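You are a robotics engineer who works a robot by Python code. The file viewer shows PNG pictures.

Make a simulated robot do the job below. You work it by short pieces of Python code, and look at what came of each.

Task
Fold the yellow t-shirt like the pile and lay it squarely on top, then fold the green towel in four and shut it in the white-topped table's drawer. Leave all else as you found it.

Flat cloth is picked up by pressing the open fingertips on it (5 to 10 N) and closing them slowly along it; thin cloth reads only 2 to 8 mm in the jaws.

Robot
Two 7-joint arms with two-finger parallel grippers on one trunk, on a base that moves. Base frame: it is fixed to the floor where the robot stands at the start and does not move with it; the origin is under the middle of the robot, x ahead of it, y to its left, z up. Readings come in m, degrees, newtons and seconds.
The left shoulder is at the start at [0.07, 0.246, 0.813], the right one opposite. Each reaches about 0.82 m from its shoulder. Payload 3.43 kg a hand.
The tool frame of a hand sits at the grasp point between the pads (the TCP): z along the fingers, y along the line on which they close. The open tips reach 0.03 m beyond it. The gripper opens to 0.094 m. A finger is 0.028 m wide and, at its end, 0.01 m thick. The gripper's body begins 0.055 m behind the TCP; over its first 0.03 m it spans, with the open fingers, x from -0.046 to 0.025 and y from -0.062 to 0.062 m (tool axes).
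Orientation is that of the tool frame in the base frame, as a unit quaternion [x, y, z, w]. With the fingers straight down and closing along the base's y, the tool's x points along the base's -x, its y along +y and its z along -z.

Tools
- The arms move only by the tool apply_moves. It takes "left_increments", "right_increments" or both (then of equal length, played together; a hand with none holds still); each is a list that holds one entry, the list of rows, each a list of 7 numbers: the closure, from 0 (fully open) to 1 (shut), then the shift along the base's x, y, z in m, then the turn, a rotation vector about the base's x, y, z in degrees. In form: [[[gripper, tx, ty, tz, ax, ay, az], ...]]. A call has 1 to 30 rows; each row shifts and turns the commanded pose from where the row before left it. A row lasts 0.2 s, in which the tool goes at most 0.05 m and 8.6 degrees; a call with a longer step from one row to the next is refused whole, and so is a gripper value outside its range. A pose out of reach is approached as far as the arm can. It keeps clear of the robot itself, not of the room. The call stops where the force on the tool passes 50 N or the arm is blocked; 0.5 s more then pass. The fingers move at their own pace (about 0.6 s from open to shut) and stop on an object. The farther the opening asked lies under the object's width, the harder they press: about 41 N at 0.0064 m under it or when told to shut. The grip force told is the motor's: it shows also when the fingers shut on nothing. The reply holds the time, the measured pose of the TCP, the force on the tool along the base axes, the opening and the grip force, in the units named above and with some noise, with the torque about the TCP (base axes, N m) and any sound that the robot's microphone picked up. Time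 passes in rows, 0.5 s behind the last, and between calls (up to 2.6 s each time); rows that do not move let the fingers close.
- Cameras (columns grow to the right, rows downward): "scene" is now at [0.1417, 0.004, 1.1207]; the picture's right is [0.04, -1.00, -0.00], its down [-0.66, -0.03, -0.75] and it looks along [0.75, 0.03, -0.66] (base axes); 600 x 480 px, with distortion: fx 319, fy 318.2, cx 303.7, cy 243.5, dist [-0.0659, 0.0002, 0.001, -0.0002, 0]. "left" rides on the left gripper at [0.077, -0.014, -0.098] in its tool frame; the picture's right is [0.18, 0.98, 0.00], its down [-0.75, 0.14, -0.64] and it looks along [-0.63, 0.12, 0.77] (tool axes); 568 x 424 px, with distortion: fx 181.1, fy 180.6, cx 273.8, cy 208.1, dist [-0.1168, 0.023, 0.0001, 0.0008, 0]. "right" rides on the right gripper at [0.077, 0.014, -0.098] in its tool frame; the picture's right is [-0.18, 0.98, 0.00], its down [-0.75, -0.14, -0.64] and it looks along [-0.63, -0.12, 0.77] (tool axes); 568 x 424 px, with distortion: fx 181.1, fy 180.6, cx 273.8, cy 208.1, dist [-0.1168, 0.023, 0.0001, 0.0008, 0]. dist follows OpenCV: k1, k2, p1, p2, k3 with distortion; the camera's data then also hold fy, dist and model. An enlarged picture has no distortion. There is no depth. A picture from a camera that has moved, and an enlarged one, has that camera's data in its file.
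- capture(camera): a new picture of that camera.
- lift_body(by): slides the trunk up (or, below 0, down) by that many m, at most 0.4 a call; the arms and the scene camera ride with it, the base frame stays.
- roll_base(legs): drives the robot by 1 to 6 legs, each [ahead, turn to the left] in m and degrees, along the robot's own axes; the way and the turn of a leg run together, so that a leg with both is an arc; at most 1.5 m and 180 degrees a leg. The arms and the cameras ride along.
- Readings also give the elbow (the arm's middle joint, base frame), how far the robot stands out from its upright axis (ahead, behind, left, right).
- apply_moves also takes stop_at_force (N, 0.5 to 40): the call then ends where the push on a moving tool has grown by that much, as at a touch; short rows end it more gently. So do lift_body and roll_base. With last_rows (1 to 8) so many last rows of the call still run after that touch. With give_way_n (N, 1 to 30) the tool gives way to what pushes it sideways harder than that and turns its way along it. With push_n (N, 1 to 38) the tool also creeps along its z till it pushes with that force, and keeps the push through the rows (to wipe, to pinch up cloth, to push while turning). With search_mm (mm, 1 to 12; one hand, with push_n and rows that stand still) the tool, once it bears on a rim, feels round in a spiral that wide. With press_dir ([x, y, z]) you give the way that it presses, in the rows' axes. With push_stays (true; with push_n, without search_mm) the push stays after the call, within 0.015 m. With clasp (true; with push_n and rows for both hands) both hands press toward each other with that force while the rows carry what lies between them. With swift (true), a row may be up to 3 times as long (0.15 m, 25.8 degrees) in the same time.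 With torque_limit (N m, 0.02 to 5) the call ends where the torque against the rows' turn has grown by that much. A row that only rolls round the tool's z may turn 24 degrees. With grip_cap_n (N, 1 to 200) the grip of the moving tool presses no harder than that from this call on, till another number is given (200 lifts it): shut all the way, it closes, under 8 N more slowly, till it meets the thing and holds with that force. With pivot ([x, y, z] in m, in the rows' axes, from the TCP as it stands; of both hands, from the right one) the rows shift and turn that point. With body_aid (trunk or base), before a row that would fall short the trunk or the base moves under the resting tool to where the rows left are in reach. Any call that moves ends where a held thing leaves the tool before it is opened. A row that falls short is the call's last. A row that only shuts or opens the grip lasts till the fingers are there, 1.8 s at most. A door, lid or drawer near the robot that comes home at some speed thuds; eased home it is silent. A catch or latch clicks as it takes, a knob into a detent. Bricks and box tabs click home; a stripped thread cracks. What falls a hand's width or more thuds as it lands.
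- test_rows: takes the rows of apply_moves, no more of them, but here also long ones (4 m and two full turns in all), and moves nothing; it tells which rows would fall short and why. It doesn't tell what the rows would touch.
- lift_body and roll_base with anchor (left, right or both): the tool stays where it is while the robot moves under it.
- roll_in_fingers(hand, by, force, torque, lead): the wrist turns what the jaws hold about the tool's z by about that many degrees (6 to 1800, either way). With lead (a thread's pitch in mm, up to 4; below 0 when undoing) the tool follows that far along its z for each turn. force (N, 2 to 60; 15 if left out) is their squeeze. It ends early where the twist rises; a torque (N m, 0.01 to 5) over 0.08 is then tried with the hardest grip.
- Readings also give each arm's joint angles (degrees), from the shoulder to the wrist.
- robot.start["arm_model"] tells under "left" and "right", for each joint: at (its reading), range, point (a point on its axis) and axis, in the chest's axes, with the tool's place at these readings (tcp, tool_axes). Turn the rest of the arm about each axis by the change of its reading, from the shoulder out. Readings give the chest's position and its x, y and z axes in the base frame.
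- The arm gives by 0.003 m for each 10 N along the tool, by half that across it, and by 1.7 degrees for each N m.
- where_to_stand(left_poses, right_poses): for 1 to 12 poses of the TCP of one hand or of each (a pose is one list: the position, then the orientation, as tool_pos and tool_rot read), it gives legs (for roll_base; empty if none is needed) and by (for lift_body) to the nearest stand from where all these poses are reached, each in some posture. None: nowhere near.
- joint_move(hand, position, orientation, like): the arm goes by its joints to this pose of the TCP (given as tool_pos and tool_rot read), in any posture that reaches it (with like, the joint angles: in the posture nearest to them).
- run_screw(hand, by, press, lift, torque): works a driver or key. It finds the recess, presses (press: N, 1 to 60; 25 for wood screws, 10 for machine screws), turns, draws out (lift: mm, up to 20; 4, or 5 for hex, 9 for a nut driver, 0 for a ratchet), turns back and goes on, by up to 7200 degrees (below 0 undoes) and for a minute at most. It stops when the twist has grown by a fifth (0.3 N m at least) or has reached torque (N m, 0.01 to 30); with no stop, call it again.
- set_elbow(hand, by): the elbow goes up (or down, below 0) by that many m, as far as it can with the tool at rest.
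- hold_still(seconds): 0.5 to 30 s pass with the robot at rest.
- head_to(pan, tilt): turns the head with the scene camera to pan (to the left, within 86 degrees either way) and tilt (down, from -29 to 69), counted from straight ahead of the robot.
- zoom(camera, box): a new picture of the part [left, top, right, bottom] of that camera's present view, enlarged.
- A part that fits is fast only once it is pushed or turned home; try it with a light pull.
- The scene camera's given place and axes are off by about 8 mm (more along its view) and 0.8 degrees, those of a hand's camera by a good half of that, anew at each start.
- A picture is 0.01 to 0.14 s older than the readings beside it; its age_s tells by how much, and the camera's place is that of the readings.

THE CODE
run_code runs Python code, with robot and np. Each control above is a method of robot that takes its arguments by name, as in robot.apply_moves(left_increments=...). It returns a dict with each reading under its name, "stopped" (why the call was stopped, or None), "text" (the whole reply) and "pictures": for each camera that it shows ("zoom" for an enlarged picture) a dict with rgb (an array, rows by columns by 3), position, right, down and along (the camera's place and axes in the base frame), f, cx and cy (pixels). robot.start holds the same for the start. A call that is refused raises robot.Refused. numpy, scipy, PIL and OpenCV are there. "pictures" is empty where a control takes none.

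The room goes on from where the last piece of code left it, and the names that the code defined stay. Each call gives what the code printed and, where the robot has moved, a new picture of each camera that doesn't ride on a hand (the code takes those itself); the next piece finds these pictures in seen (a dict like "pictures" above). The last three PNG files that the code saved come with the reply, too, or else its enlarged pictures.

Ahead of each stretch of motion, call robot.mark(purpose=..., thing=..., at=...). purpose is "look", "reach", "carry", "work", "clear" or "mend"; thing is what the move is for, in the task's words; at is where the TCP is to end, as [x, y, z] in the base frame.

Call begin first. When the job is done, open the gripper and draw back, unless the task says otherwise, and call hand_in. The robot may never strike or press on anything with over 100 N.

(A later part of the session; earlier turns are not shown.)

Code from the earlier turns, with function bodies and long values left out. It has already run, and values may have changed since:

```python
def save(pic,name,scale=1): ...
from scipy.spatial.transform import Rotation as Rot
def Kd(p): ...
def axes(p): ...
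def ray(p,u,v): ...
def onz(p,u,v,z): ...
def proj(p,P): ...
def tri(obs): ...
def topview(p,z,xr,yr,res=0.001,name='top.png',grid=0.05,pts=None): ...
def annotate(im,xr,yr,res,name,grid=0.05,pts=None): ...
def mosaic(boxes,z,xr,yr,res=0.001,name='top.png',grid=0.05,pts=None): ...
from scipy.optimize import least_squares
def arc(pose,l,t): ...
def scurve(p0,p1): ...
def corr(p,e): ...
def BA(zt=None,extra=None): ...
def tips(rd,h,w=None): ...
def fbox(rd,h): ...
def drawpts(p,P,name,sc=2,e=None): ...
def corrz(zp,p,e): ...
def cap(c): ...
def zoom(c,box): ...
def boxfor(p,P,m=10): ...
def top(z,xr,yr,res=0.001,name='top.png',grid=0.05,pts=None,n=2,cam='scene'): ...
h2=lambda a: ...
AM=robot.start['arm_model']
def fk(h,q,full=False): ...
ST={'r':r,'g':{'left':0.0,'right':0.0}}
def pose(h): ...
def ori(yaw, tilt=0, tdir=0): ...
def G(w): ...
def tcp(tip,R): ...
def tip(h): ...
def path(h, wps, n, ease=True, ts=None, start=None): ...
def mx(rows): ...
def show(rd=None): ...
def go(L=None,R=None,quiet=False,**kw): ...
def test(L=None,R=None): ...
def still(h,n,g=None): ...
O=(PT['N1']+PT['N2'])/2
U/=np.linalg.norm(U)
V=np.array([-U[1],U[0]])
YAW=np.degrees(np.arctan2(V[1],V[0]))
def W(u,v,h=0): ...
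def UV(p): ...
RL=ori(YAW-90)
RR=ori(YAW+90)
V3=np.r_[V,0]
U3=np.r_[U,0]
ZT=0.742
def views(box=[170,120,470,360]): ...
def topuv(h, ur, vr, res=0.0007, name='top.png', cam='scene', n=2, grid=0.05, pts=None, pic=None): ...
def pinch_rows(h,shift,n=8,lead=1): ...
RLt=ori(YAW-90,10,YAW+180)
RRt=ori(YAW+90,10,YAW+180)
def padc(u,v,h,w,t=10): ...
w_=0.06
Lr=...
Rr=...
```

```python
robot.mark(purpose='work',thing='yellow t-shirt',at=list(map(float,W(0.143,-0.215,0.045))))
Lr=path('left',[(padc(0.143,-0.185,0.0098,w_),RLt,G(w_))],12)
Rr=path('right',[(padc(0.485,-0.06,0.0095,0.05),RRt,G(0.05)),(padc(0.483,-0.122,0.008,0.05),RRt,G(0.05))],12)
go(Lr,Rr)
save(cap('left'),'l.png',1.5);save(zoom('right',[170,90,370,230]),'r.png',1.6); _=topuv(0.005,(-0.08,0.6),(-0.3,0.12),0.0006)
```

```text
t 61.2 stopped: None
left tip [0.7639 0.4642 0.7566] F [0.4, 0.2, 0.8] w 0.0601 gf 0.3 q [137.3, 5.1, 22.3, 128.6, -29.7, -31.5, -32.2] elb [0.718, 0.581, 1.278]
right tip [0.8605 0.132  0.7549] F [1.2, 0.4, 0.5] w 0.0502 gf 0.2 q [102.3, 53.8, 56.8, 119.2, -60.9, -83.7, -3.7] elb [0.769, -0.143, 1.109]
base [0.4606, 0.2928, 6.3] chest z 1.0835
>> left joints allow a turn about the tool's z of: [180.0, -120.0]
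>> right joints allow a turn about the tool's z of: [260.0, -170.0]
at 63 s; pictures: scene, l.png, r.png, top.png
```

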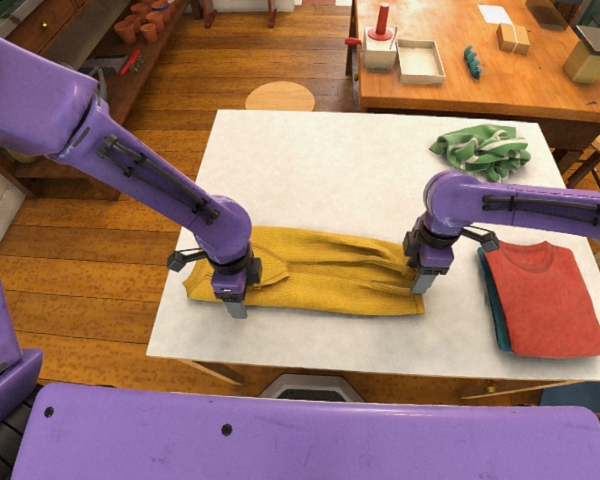

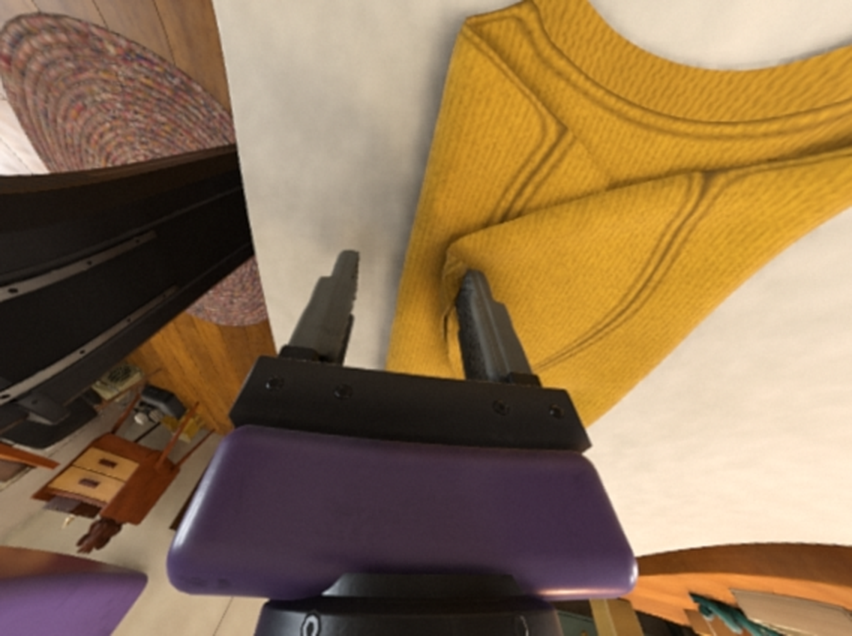

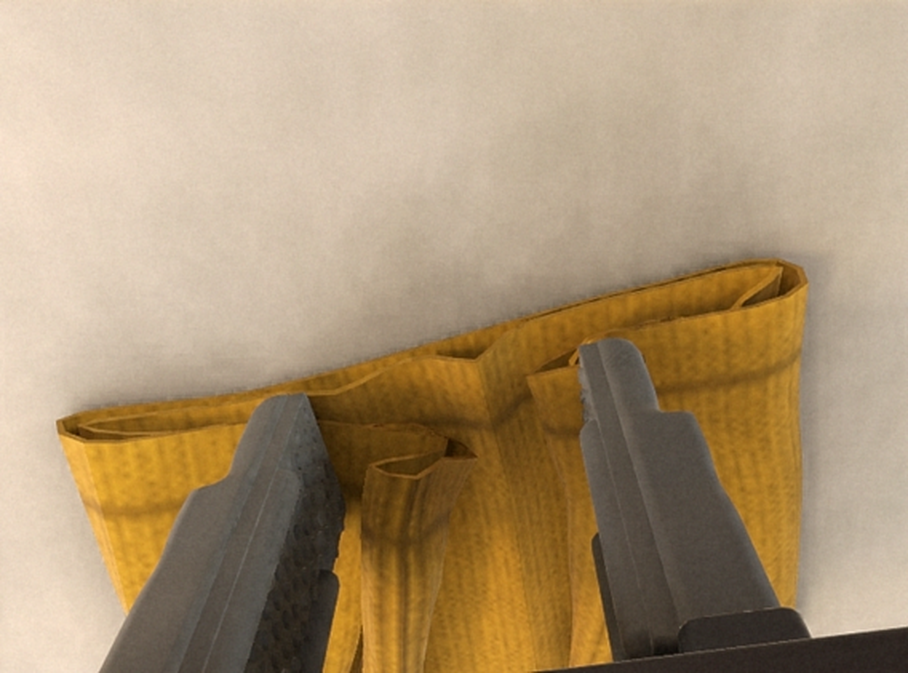

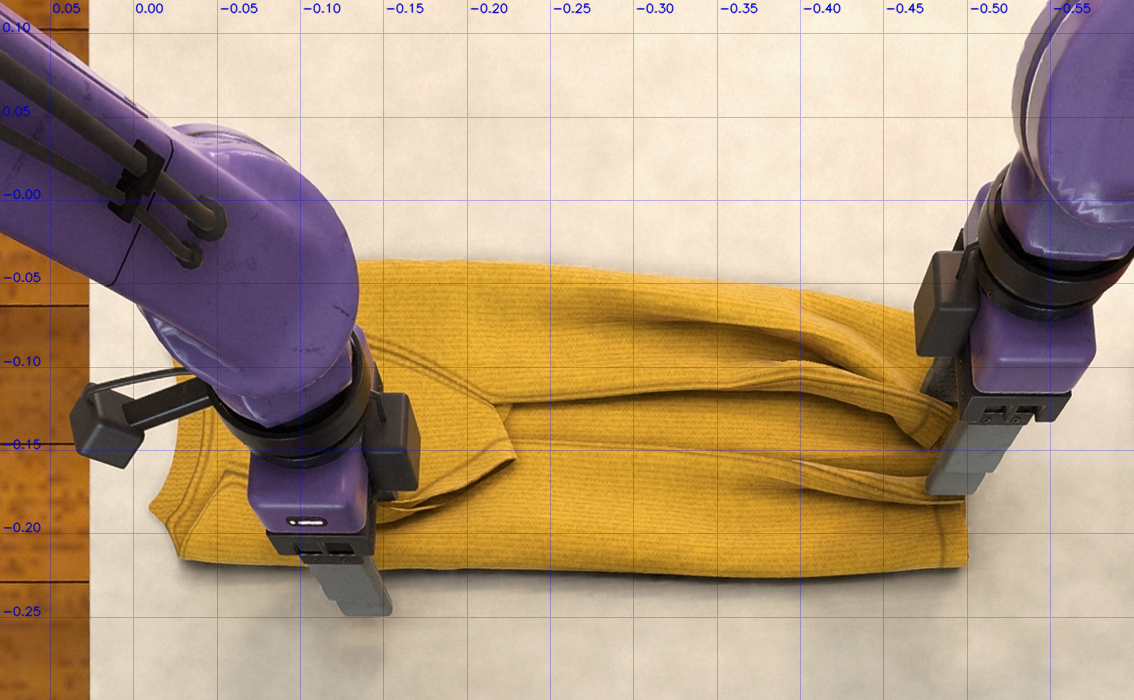

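```python
robot.mark(purpose='mend',thing='yellow t-shirt',at=list(map(float,W(0.483,-0.125,0.036))))
RR2=ori(YAW+90,1.5,YAW+180)
Rr=path('right',[(W(0.483,-0.146,0.0058),RR2,G(0.05))],4)
go(None,Rr,quiet=True)
go(None,still('right',4),push_n=4)
n=8
Rr=[[G(0.05+0.044*(i+1)/n),*map(float,V3*0.022/n),0,0,0] for i in range(n)]
Lr=[[ST['g']['left'],*map(float,V3*0.008/n),0,0,0] for i in range(n)]
go(Lr,Rr)
save(zoom('right',[150,80,390,240]),'r.png',1.6); _=topuv(0.005,(-0.08,0.6),(-0.3,0.12),0.0006)
```

```text
t 65.1 stopped: None
left tip [0.7638 0.4643 0.7566] F [0.5, 0.2, 0.4] w 0.0601 gf 0.2 q [137.3, 5.2, 22.3, 128.6, -29.7, -31.5, -32.3] elb [0.718, 0.582, 1.278]
right tip [0.8605 0.1319 0.7477] F [0.5, 0.0, 3.2] w 0.0502 gf 0.1 q [102.8, 56.3, 54.9, 125.7, -74.8, -79.1, 2.1] elb [0.76, -0.153, 1.107]
base [0.4606, 0.2928, 6.3] chest z 1.0835
>> right joints allow a turn about the tool's z of: [280.0, -170.0]
t 67.1 stopped: None
left tip [0.7712 0.4649 0.7568] F [-0.2, 0.0, 0.3] w 0.0599 gf 0.1 q [136.7, 5.7, 22.4, 127.1, -29.1, -32.9, -32.7] elb [0.72, 0.585, 1.275]
right tip [0.8817 0.1341 0.7475] F [-1.1, -0.3, 2.4] w 0.094 gf 0.0 q [102.6, 54.2, 55.6, 121.4, -72.8, -78.3, -1.0] elb [0.768, -0.145, 1.108]
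base [0.4606, 0.2928, 6.3] chest z 1.0835
>> left joints allow a turn about the tool's z of: [180.0, -120.0]
>> right joints allow a turn about the tool's z of: [270.0, -170.0]
at 67 s; pictures: scene, r.png, top.png
```

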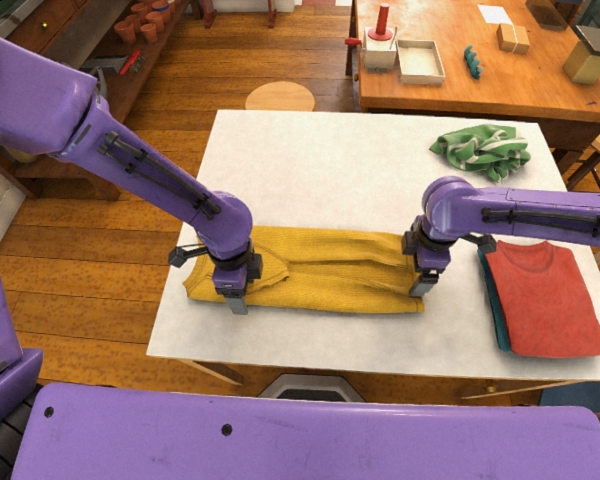

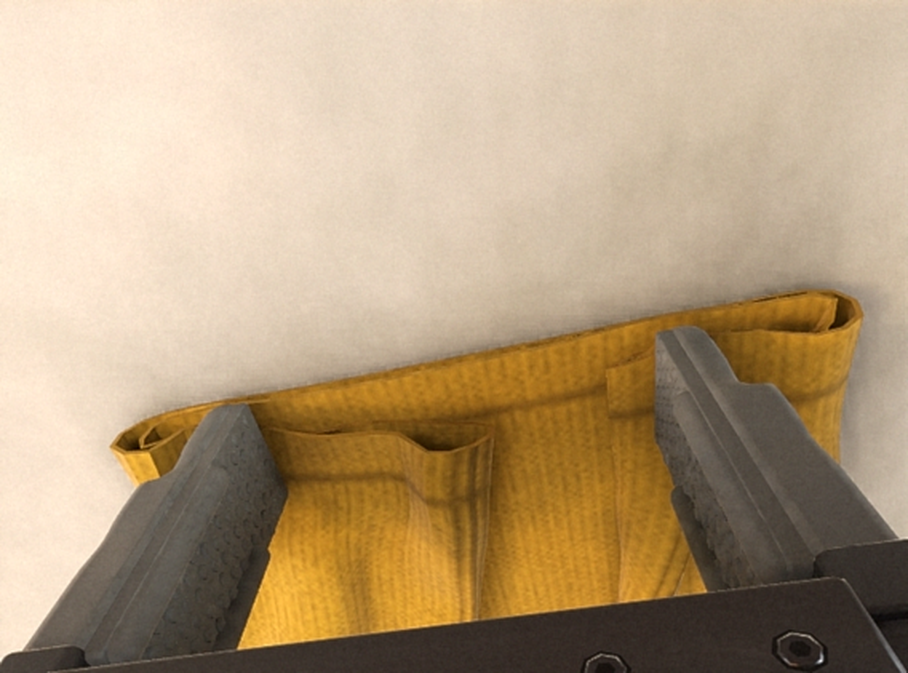

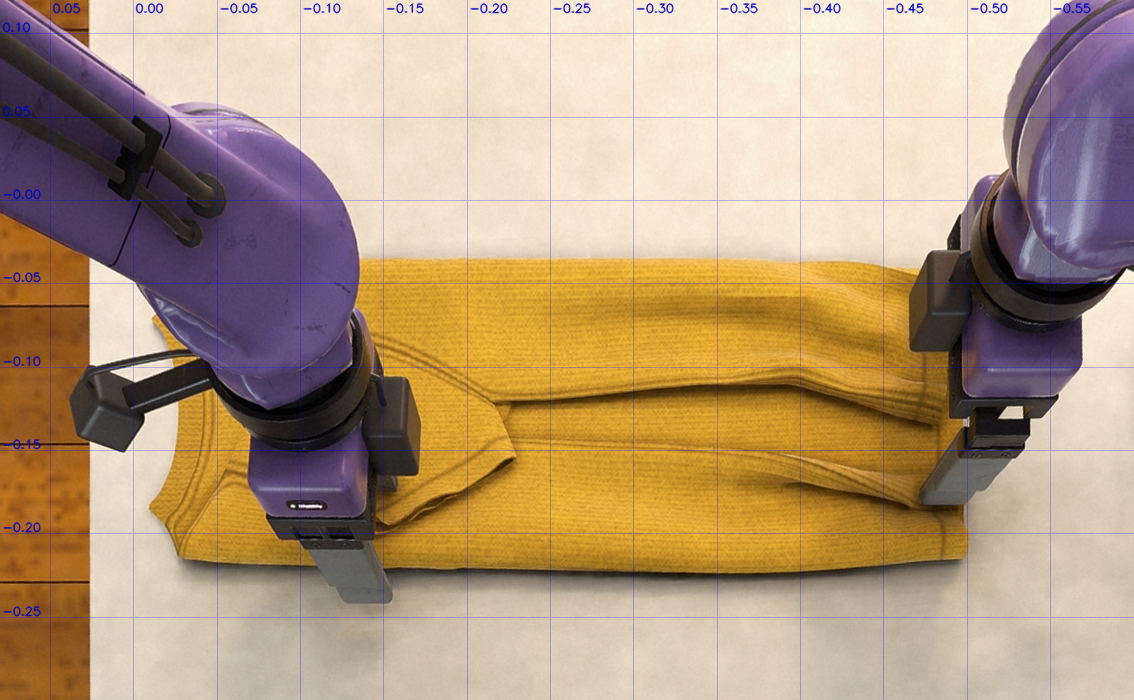

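```python
def dirv(a): return np.array([np.cos(np.radians(a)),np.sin(np.radians(a)),0])
def virt(B,P,R,dz=0):
    x,y,hd=ST['r']['robot x, y, heading']; Rz=Rot.from_euler('z',hd-B[2],degrees=True)
    return Rz.apply(np.array(P)-[B[0],B[1],dz])+[x,y,0],Rz*R
def longrows(h,wps):
    p,R=pose(h); rows=[]
    for P,Rn,g in wps:
        q=tcp(P,Rn); rows.append([g,*map(float,q-p),*map(float,np.degrees((Rn*R.inv()).as_rotvec()))]); p,R=q,Rn
    return rows
def vtest(B,Lw,Rw,dz=0):
    a={}
    for h,w in(('left',Lw),('right',Rw)):
        if w: a[h+'_increments']=[longrows(h,[(*virt(B,P,R,dz),g) for P,R,g in w])]
    print(robot.test_rows(**a)['text'])
def pair(C,al,s,h,hw=0.068,t=8,pitch=0):
    d=dirv(al); n=dirv(al+90); c=np.r_[C[:2],ZT+h]+d*s
    Rp=Rot.from_rotvec(-n*np.radians(pitch))
    return (c+n*hw,Rp*ori(al-90,t,al-90),0.5),(c-n*hw,Rp*ori(al+90,t,al+90),0.5)
B0=ST['r']['robot x, y, heading']
for B,C,al in [(B0,(0.70,0.33),-10),(B0,(0.71,0.38),-25),((0.46,0.293,-15),(0.70,0.33),-25)]:
    seq=[pair(C,al,0.1,0.06),pair(C,al,0.05,0.003),pair(C,al,0.15,0.1),pair(C,al,0.3,0.1,pitch=10),pair(C,al,0.44,0.02,pitch=20),pair(C,al,0.46,0.01)]
    print(B,C,al); vtest(B,[s[0] for s in seq],[s[1] for s in seq])
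```

```text
[0.4606, 0.2928, 6.3] (0.7, 0.33) -10
left hand would fall short: row 6 (row 6: the arm is stretched; short by 0.026 m and 16.0 degrees; no clear posture reaches the last pose from here; it does with the base 0.2 m ahead and 0.0 to the left; with body_aid the robot looks for a place from which the rows are in reach)
[0.4606, 0.2928, 6.3] (0.71, 0.38) -25
left hand would fall short: row 5, 6 (row 5: the arm is stretched; short by 0.009 m and 1.0 degrees; no clear posture reaches the last pose from here; it does with the base 0.2 m ahead and 0.0 to the left; with body_aid the robot looks for a place from which the rows are in reach)
(0.46, 0.293, -15) (0.7, 0.33) -25
left hand would fall short: row 6 (row 6: the arm is stretched; short by 0.007 m and 3.0 degrees; no clear posture reaches the last pose from here; it does with the base 0.1 m ahead and 0.0 to the left; it does with the tool turned by [-2.0, -30.0, 4.0] degrees about the base axes; with body_aid the robot looks for a place from which the rows are in reach)
at 67 s; pictures: scene
```

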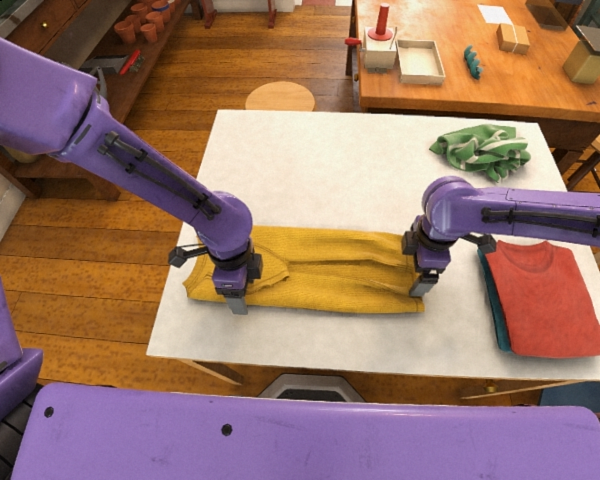

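```python
robot.mark(purpose='reach',thing='yellow t-shirt',at=list(map(float,W(0.10,-0.127,0.035))))
Lr=path('left',[(W(0.138,-0.195,0.032),RLt,G(0.065)),(W(0.105,-0.135,0.028),RL,0),(W(0.10,-0.127,0.006),RL,0)],9)
go(Lr,None,quiet=True)
go(still('left',4),still('right',4),push_n=3.5)
def rigid(h,c0,c1,ang,n):
    p,R=pose(h); v=np.minimum(1,np.minimum(np.arange(n)+0.7,n-np.arange(n)-0.3)/3); s=np.r_[0,np.cumsum(v)]/v.sum()
    T=np.array([c0+(c1-c0)*k+Rot.from_euler('z',ang*k,degrees=True).apply(p-c0) for k in s])
    return [[ST['g'][h],*map(float,T[i+1]-T[i]),0,0,float(ang*(s[i+1]-s[i]))] for i in range(n)]
AL=-25; C0=np.array([0.70,0.37,ZT]); c0=W(0.255,-0.128); c1=C0+0.245*dirv(AL); ang=AL-(YAW-90)
Lr=rigid('left',c0,c1,ang,20); Rr=rigid('right',c0,c1,ang,20); test(Lr,Rr)
```

```text
t 70.9 stopped: None
left tip [0.8484 0.5157 0.747 ] F [-0.8, -0.2, 2.0] w 0.094 gf 0.0 q [135.1, 7.4, 14.6, 120.1, -37.0, -26.0, -38.0] elb [0.723, 0.597, 1.268]
right tip [0.882  0.134  0.7471] F [-0.5, 0.1, 4.5] w 0.094 gf 0.1 q [102.6, 54.2, 55.5, 121.3, -73.0, -78.2, -1.1] elb [0.768, -0.145, 1.108]
base [0.4606, 0.2928, 6.3] chest z 1.0835
>> left joints allow a turn about the tool's z of: [170.0, -160.0]
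>> right joints allow a turn about the tool's z of: [270.0, -170.0]
L (np.float64(0.0134), np.float64(3.46))
R (np.float64(0.0171), np.float64(3.46))
every row is in reach
at 71 s; pictures: scene
```

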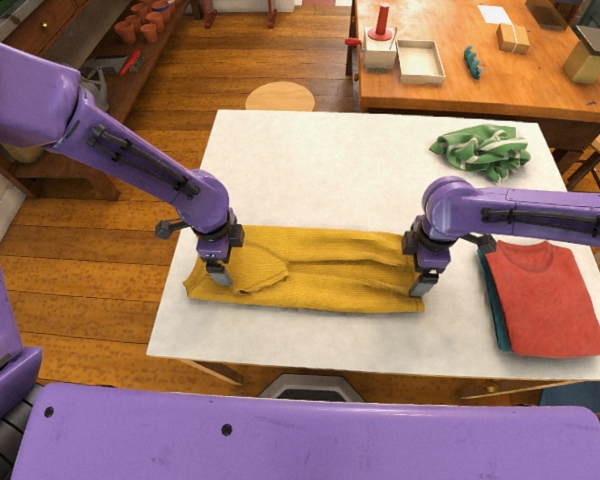

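```python
robot.mark(purpose='work',thing='yellow t-shirt',at=list(map(float,pose('left')[0]+np.array(Lr)[:,1:4].sum(0))))
go(Lr,Rr,push_n=3.5)
_=top(ZT+0.006,(0.62,1.3),(-0.1,0.6),0.0007)
save(cap('left'),'l.png',1.5);save(cap('right'),'r.png',1.5)
```

```text
t 74.4 stopped: stopped in row 16 (right hand): the arm was blocked; the commanded pose is now the measured one
left tip [0.7905 0.4035 0.7469] F [0.1, 1.2, 2.0] w 0.094 gf 0.1 q [142.7, -17.3, 26.5, 125.8, -10.8, -16.5, 0.6] elb [0.7, 0.466, 1.284]
right tip [1.0712 0.1407 0.7481] F [0.0, 0.1, 1.6] w 0.094 gf 0.1 q [93.3, 32.5, 64.8, 72.8, -56.4, -82.9, -69.1] elb [0.829, -0.051, 1.086]
base [0.4607, 0.2928, 6.3] chest z 1.0834
>> left joints allow a turn about the tool's z of: [230.0, 0.0]
>> right joints allow a turn about the tool's z of: [300.0, -110.0]
>> the left upper arm leant on something, up to 29 N
>> stops so far: 1
>> stopped in row 16 (right hand): the arm was blocked; the commanded pose is now the measured one
at 76 s; pictures: scene, top.png, l.png, r.png
```

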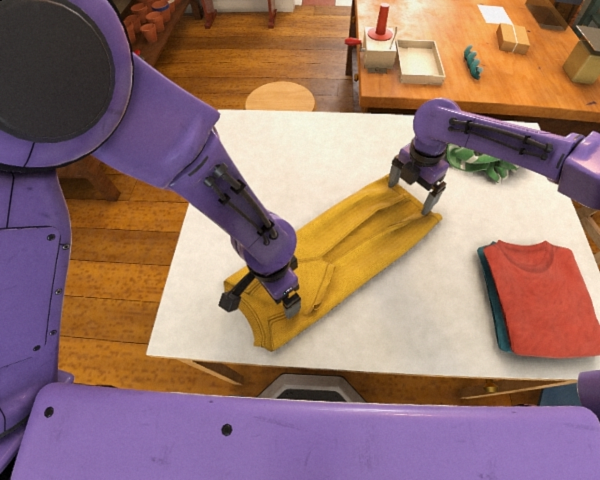

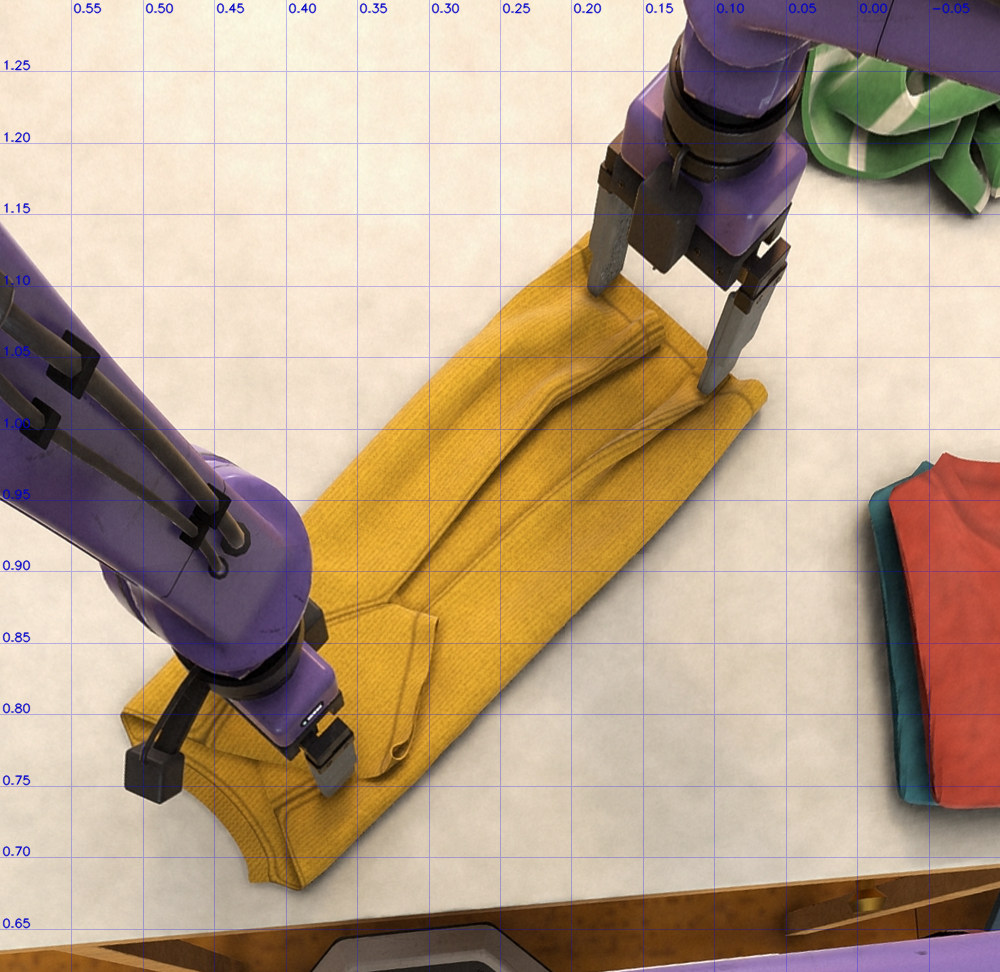

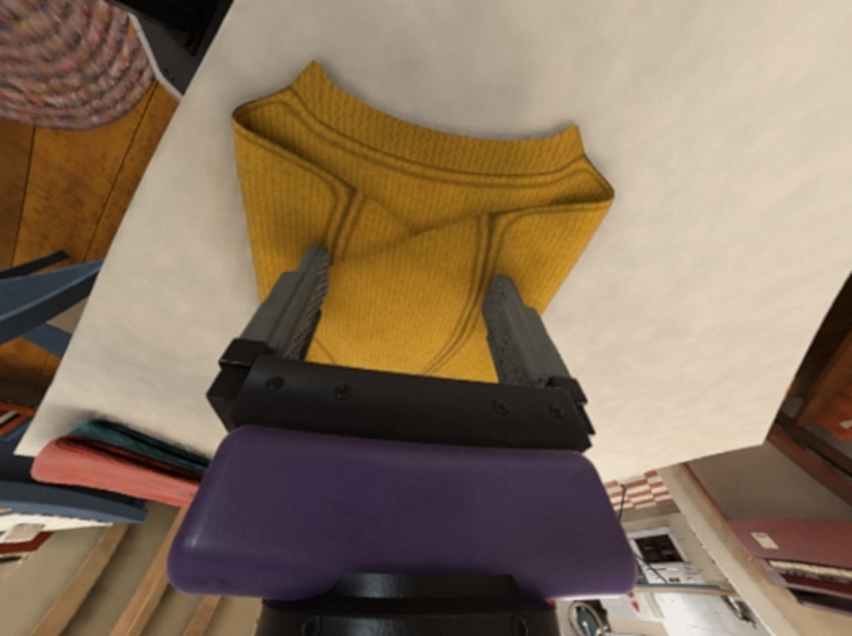

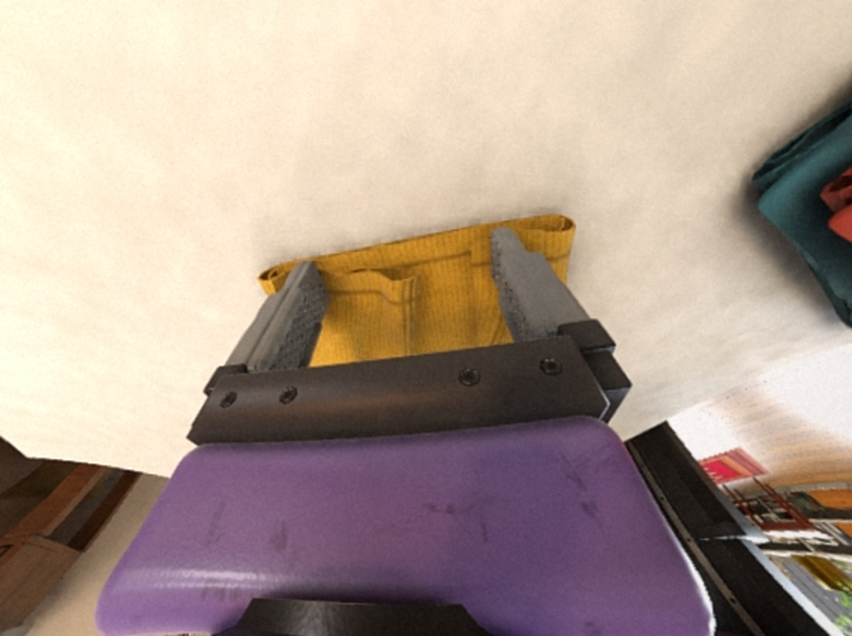

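```python
robot.mark(purpose='mend',thing='yellow t-shirt',at=list(map(float,tcp(tip('left')+[0,0,0.04],pose('left')[1]))))
pl,Rl=pose('left'); pr,Rr_=pose('right')
go(path('left',[(tip('left')+[0,0,0.04],Rl,0)],4),path('right',[(tip('right')+[0,0,0.04],Rr_,0)],4))
if ST['r']['left_joint angles'][1]<20:
    rd=robot.set_elbow(hand='left',by=-0.12); ST['r']=rd; show()
_=top(ZT+0.006,(0.62,1.2),(0.0,0.6),0.0006)
```

```text
t 77.6 stopped: None
left tip [0.7915 0.4031 0.7863] F [-0.2, 0.3, 0.0] w 0.094 gf 0.2 q [149.5, -12.7, 29.2, 128.1, -8.8, -23.1, 1.6] elb [0.676, 0.484, 1.311]
right tip [1.0718 0.1406 0.7869] F [0.0, 0.6, -0.4] w 0.094 gf 0.0 q [98.1, 33.6, 64.3, 75.2, -52.6, -86.8, -67.4] elb [0.825, -0.056, 1.107]
base [0.4606, 0.2928, 6.3] chest z 1.0835
>> left joints allow a turn about the tool's z of: [240.0, -20.0]
>> right joints allow a turn about the tool's z of: [300.0, -110.0]
>> the left upper arm leant on something, up to 7 N
>> stops so far: 1
t 79.4 stopped: None
left tip [0.7916 0.4029 0.7862] F [0.0, 0.1, 0.6] w 0.094 gf 0.0 q [117.9, 25.9, 51.2, 128.0, -66.2, -65.1, 59.9] elb [0.739, 0.675, 1.194]
right tip [1.0716 0.1405 0.787 ] F [0.0, 0.7, -0.1] w 0.094 gf 0.1 q [98.0, 33.6, 64.3, 75.2, -52.6, -86.7, -67.4] elb [0.825, -0.056, 1.107]
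base [0.4606, 0.2928, 6.3] chest z 1.0842
>> stops so far: 1
at 79 s; pictures: scene, top.png
```

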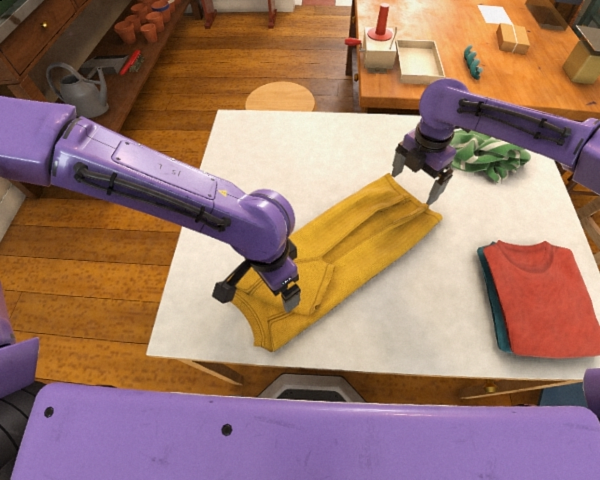

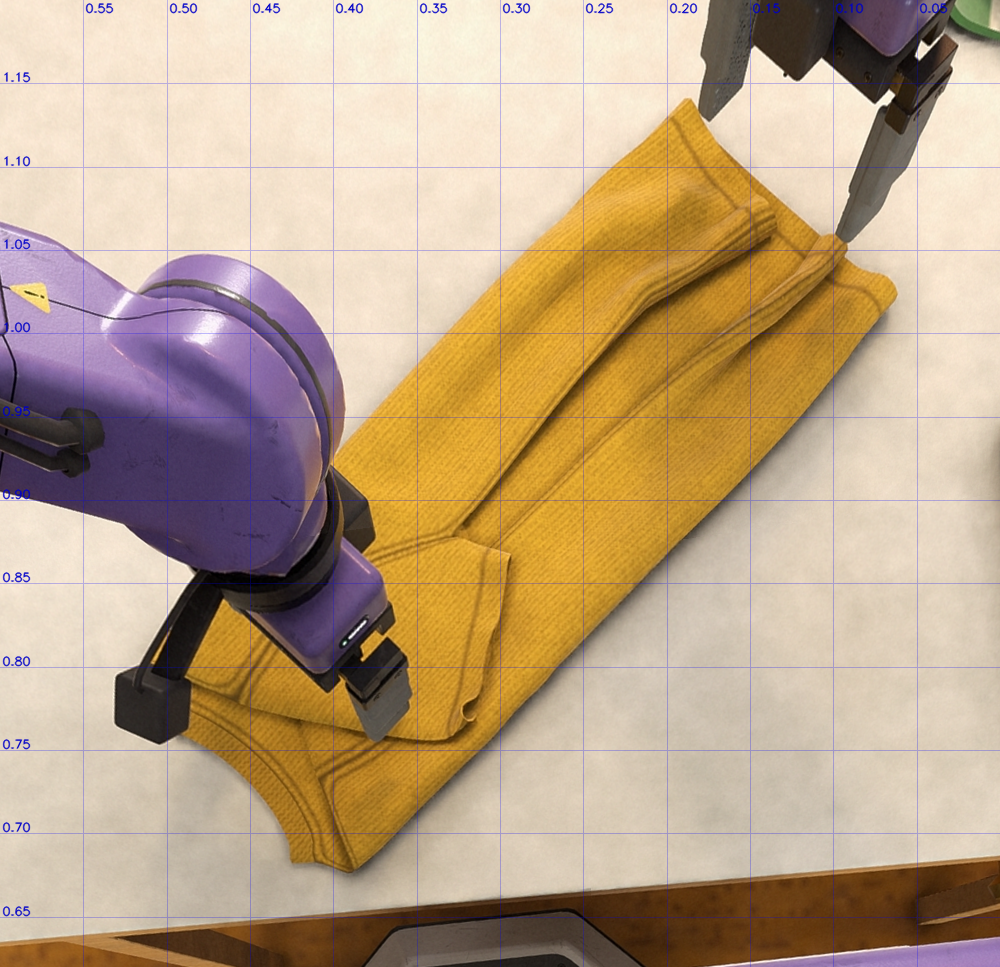

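```python
AL=-43.5; C0=np.array([0.724,0.465,ZT])
def pair(C,al,s,h,hw=0.070,t=7,pitch=0,g=0.5,dt=0):
    d=dirv(al); n=dirv(al+90); c=np.r_[C[:2],ZT+h]+d*s+n*dt
    Rp=Rot.from_rotvec(-n*np.radians(pitch))
    return (c+n*hw,Rp*ori(al-90,t,al-90),g),(c-n*hw,Rp*ori(al+90,t,al+90),g)
B0=ST['r']['robot x, y, heading']
seq=[pair(C0,AL,0.08,0.06),pair(C0,AL,0.042,0.003,pitch=3),pair(C0,AL,0.062,0.003,pitch=3),pair(C0,AL,0.15,0.08),pair(C0,AL,0.3,0.09,pitch=15),pair(C0,AL,0.447,0.02,pitch=35)]
vtest(B0,[s[0] for s in seq],[s[1] for s in seq])
for s in seq[1:2]+seq[-1:]:
    print(robot.where_to_stand(left_poses=[[*map(float,tcp(s[0][0],s[0][1])),*map(float,s[0][1].as_quat())]],right_poses=[[*map(float,tcp(s[1][0],s[1][1])),*map(float,s[1][1].as_quat())]])['text'])
def ik(h,P,R,B,cz,q0,wq=0.0005,pref=None):
    Rz=Rot.from_euler('z',B[2],degrees=True); Pl=Rz.inv().apply(tcp(P,R)-np.array([B[0],B[1],cz+0.0058])); Rl=(Rz.inv()*R)
    rg=np.array(AM[h]['range']); q0=np.clip(q0,rg[:,0]+1.1,rg[:,1]-1.1)
    def f(q):
        p,Rm=fk(h,q); res=np.r_[(p-Pl),(Rot.from_matrix(Rm)*Rl.inv()).as_rotvec()*0.2,(q-q0)*wq*0.01]
        return np.r_[res,0.00005*(q[1]-(pref if pref is not None else q0[1]))]
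    s=least_squares(f,q0,bounds=(rg[:,0]+1,rg[:,1]-1)); p,Rm,pts=fk(h,s.x,True)
    return s.x.round(0),round(float(np.linalg.norm(s.fun[:6])),4),(Rz.apply(pts[3])+[B[0],B[1],cz]).round(3)
for i,h in enumerate(('left','right')):
    q=np.array(ST['r'][h+'_joint angles'])
    for s in seq:
        q,e,el=ik(h,s[i][0],s[i][1],B0,1.084,q,pref=25); print(h,q,e,el)
```

```text
every row is in reach
legs: []
by: 0.0
legs: [[0.0, -45.0], [0.1061, 0.0], [0.0, 45.0]]
by: 0.0
left [132.  27.  34. 122. -45. -52. -66.] 0.0 [0.703 0.685 1.237]
left [130.  25.  23. 127. -59. -34. -67.] 0.0 [0.711 0.681 1.23 ]
left [127.  25.  27. 124. -58. -37. -66.] 0.0 [0.719 0.68  1.22 ]
left [121.  24.  49. 108. -42. -66. -59.] 0.0 [0.734 0.67  1.203]
left [ 92.  19.  81.  86. -63. -77. -53.] 0.0 [0.778 0.641 1.084]
left [ 74.  -2.  89.  52. -82. -52. -77.] 0.0 [0.783 0.539 0.999]
right [  82.   17.   83.  128.  -76. -103.  104.] 0.0 [0.844 0.03  1.034]
right [  56.   10.   88.  121.  -87. -125.  111.] 0.0 [0.797 0.062 0.914]
right [  55.   13.   90.  122.  -88. -125.  108.] 0.0 [0.795 0.043 0.911]
right [  51.   26.  112.  130.  -69. -139.  103.] 0.0 [ 0.786 -0.022  0.916]
right [  41.   34.  129.  128.  -65. -163.   96.] 0.0 [ 0.75  -0.067  0.898]
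right [  18.   30.  146.  116. -133. -128.   37.] 0.0 [ 0.674 -0.065  0.84 ]
at 79 s; pictures: scene
```

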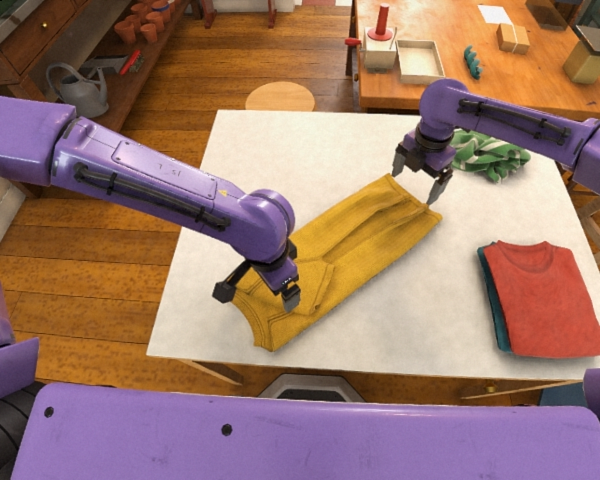

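```python
w_=0.042
a=pair(C0,AL,0.075,0.055,hw=0.085,g=G(w_)); b=pair(C0,AL,0.043,0.018,pitch=3,g=G(w_))
robot.mark(purpose='reach',thing='yellow t-shirt',at=list(map(float,tcp(b[0][0],b[0][1]))))
Lr=path('left',[a[0],b[0]],18,ts=np.array([13,18])); Rr=path('right',[a[1],b[1]],18,ts=np.array([14,18])); test(Lr,Rr)
go(Lr,Rr)
save(cap('left'),'l.png',1.5);save(cap('right'),'r.png',1.5); save(cap('scene'),'s.png',2)
```

```text
L (np.float64(0.0146), np.float64(8.15))
R (np.float64(0.0479), np.float64(7.58))
every row is in reach
t 83.4 stopped: None
left tip [0.8031 0.4865 0.7598] F [0.5, -0.2, 0.8] w 0.0437 gf 0.1 q [102.6, 54.9, 57.1, 128.2, -72.0, -73.7, -48.9] elb [0.666, 0.785, 1.108]
right tip [0.707  0.385  0.7601] F [0.2, 0.3, 0.4] w 0.043 gf 0.0 q [117.4, -9.4, 59.9, 121.7, -75.0, -58.4, 101.5] elb [0.804, 0.154, 1.2]
base [0.4606, 0.2928, 6.3] chest z 1.0833
>> left joints allow a turn about the tool's z of: [120.0, -330.0]
>> right joints allow a turn about the tool's z of: [70.0, -280.0]
>> stops so far: 1
at 83 s; pictures: scene, l.png, r.png, s.png
```

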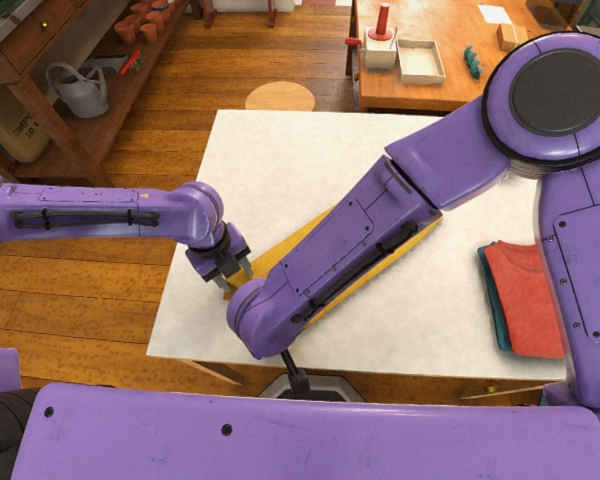

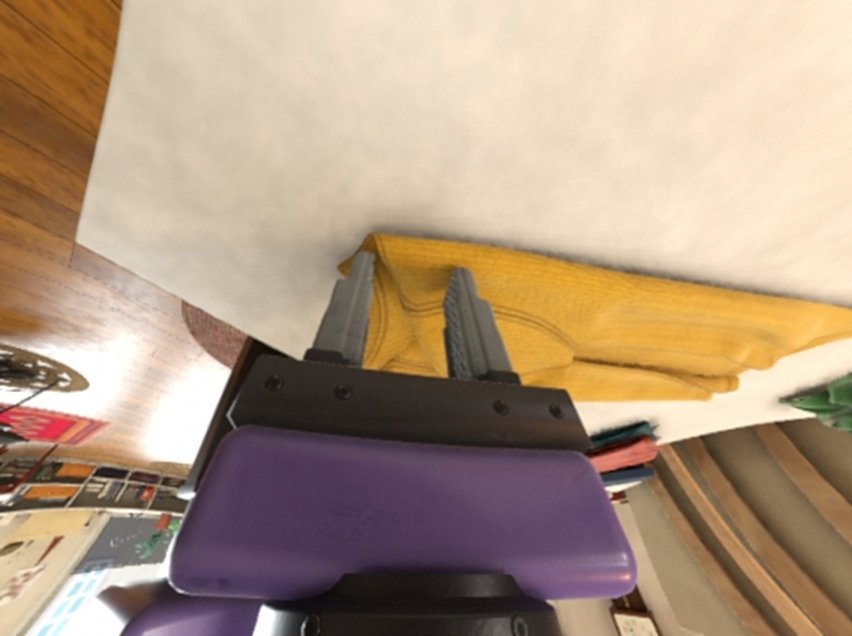

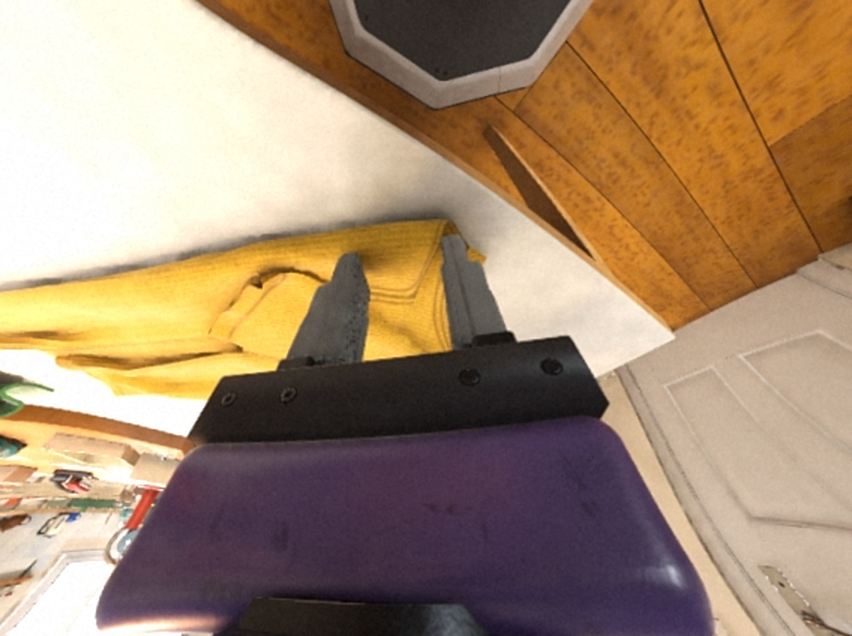

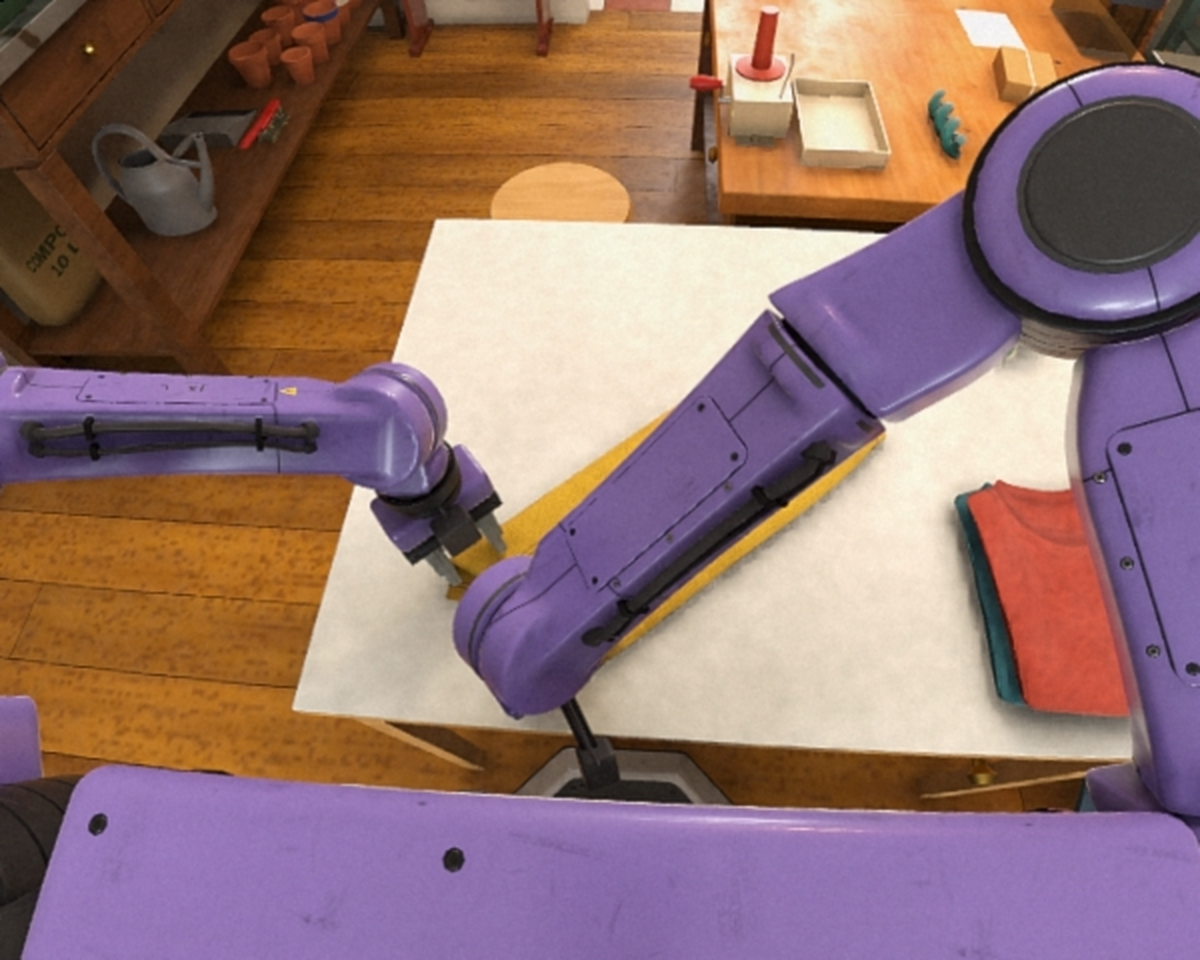

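```python
def setframe(C,al):
    # local frame for top views: u along al, v to its left
    global O,U,V,U3,V3
    O=np.array(C[:2],float); U3=dirv(al); V3=dirv(al+90); U=U3[:2]; V=V3[:2]
O_sh,U_sh=O.copy(),U.copy()
setframe(C0,AL)
def foot(h):
    return [UV(p) for p in fbox(ST['r'],h)]
a=topuv(0.004,(-0.04,0.16),(0.0,0.14),0.0003,'l.png',cam='left',n=1,grid=0.02,pts=foot('left'))
a=topuv(0.004,(-0.04,0.16),(-0.14,0.0),0.0003,'r.png',cam='right',n=1,grid=0.02,pts=foot('right'))
```

```text
at 83 s; pictures: l.png, r.png
```

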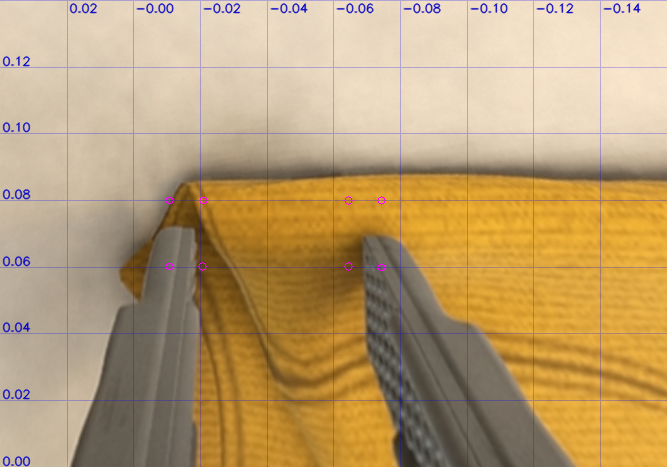

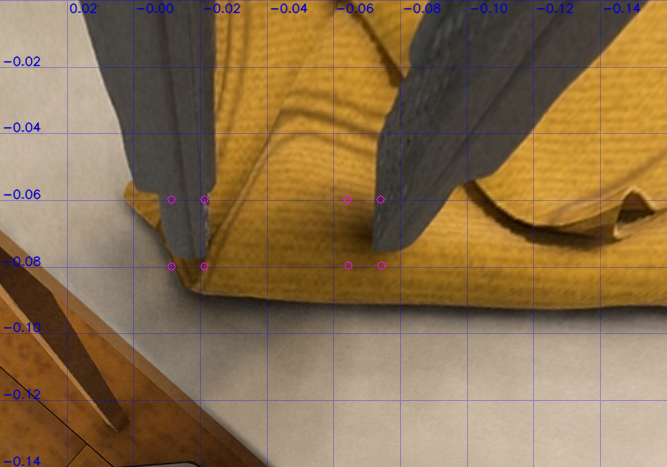

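```python
b=pair(C0,AL,0.043,0.007,hw=0.069,pitch=3,g=G(w_))
go(path('left',[b[0]],3,ease=False),path('right',[b[1]],3,ease=False),quiet=True)
print(ST['r']['right_joint angles'],ST['r']['left_wrist_force'],ST['r']['right_wrist_force'])
if ST['r']['right_joint angles'][1]>-12.5:
    go(still('left',5),still('right',5),push_n=7)
    go(pinch_rows('left',U3*0.018),pinch_rows('right',U3*0.018),push_n=7)
save(zoom('left',[190,100,370,230]),'l.png',1.5);save(zoom('right',[190,100,370,230]),'r.png',1.5)
```

```text
[116.4, -10.6, 58.5, 120.9, -76.8, -57.3, 102.1] [0.0, -0.3, 0.5] [0.4, 0.1, 0.7]
t 86.0 stopped: None
left tip [0.8026 0.4845 0.7447] F [-0.1, 1.1, 6.0] w 0.0407 gf 0.0 q [100.7, 53.6, 56.1, 127.1, -74.8, -71.5, -48.9] elb [0.671, 0.782, 1.103]
right tip [0.7084 0.3858 0.7458] F [0.9, -0.7, 7.5] w 0.0409 gf 0.1 q [115.9, -10.9, 57.9, 120.3, -77.4, -56.8, 101.9] elb [0.805, 0.161, 1.192]
base [0.4606, 0.2928, 6.3] chest z 1.0834
>> left joints allow a turn about the tool's z of: [120.0, -340.0]
>> right joints allow a turn about the tool's z of: [70.0, -280.0]
>> stops so far: 1
t 93.3 stopped: None
left tip [0.8146 0.4726 0.7451] F [-2.6, 0.3, 7.1] w 0.0072 gf 14.1 q [100.6, 50.1, 56.9, 124.6, -73.6, -70.4, -48.6] elb [0.685, 0.771, 1.105]
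right tip [0.7198 0.3743 0.746 ] F [-0.5, 2.7, 6.4] w 0.0068 gf 10.8 q [116.7, -8.3, 56.3, 121.9, -78.7, -55.1, 100.5] elb [0.808, 0.148, 1.196]
base [0.4606, 0.2928, 6.3] chest z 1.0832
>> left joints allow a turn about the tool's z of: [120.0, -330.0]
>> right joints allow a turn about the tool's z of: [70.0, -270.0]
>> stops so far: 1
at 93 s; pictures: scene, l.png, r.png
```

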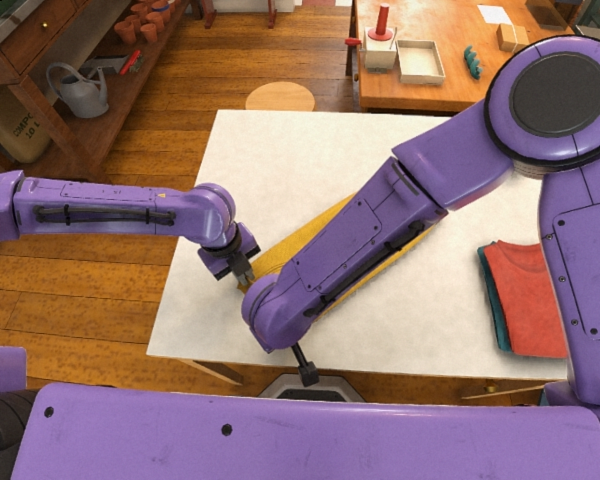

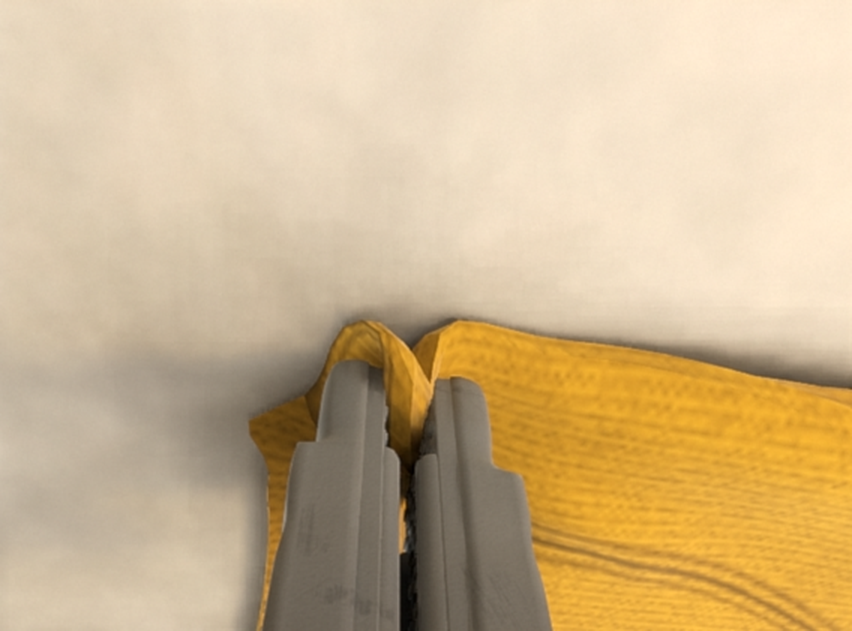

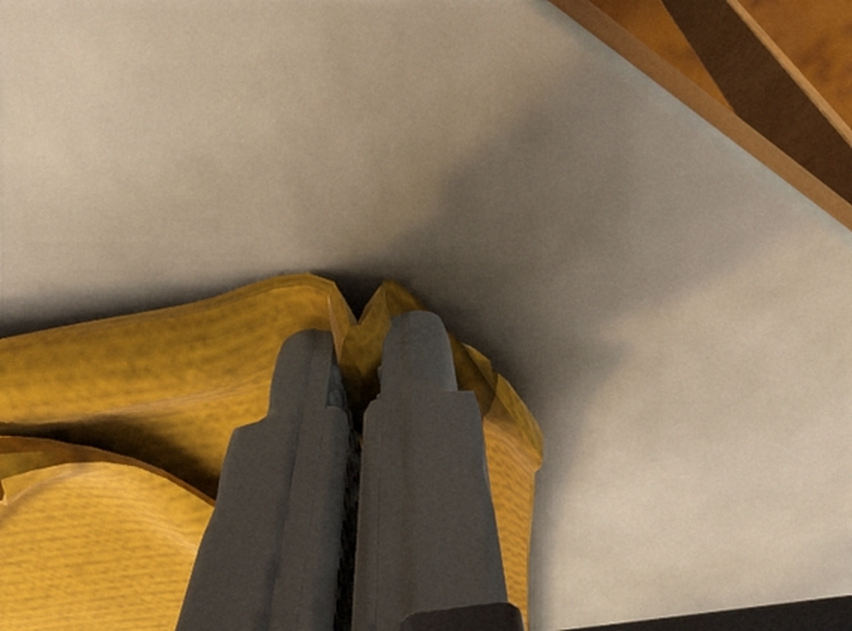

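```python
seq=[pair(C0,AL,s,h,hw=0.069,pitch=p,g=1) for s,h,p in[(0.08,0.045,3),(0.14,0.09,6),(0.27,0.105,12)]]
e=pair(C0,AL,0.447,0.02,hw=0.069,pitch=10)
robot.mark(purpose='work',thing='yellow t-shirt',at=list(map(float,tcp(e[0][0],e[0][1]))))
Lr=path('left',[s[0] for s in seq],14); Rr=path('right',[s[1] for s in seq],14); test(Lr,Rr)
go(Lr,Rr)
save(cap('left'),'l.png',1.5);save(cap('right'),'r.png',1.5); save(zoom('scene',[200,140,480,360]),'s.png',2)
```

```text
L (np.float64(0.023), np.float64(1.01))
R (np.float64(0.023), np.float64(1.01))
every row is in reach
t 96.8 stopped: None
left tip [0.9681 0.3288 0.8444] F [-0.8, -0.3, 0.4] w 0.0068 gf 12.7 q [102.3, 20.8, 71.4, 91.1, -53.9, -74.0, -54.2] elb [0.771, 0.649, 1.134]
right tip [0.8745 0.2283 0.8446] F [0.4, 0.4, 0.3] w 0.0067 gf 11.0 q [130.8, 27.6, 48.5, 128.5, -66.6, -68.9, 67.6] elb [0.783, -0.037, 1.243]
base [0.4606, 0.2928, 6.3] chest z 1.083
>> left joints allow a turn about the tool's z of: [130.0, -280.0]
>> right joints allow a turn about the tool's z of: [170.0, -250.0]
>> stops so far: 1
at 97 s; pictures: scene, l.png, r.png, s.png
```

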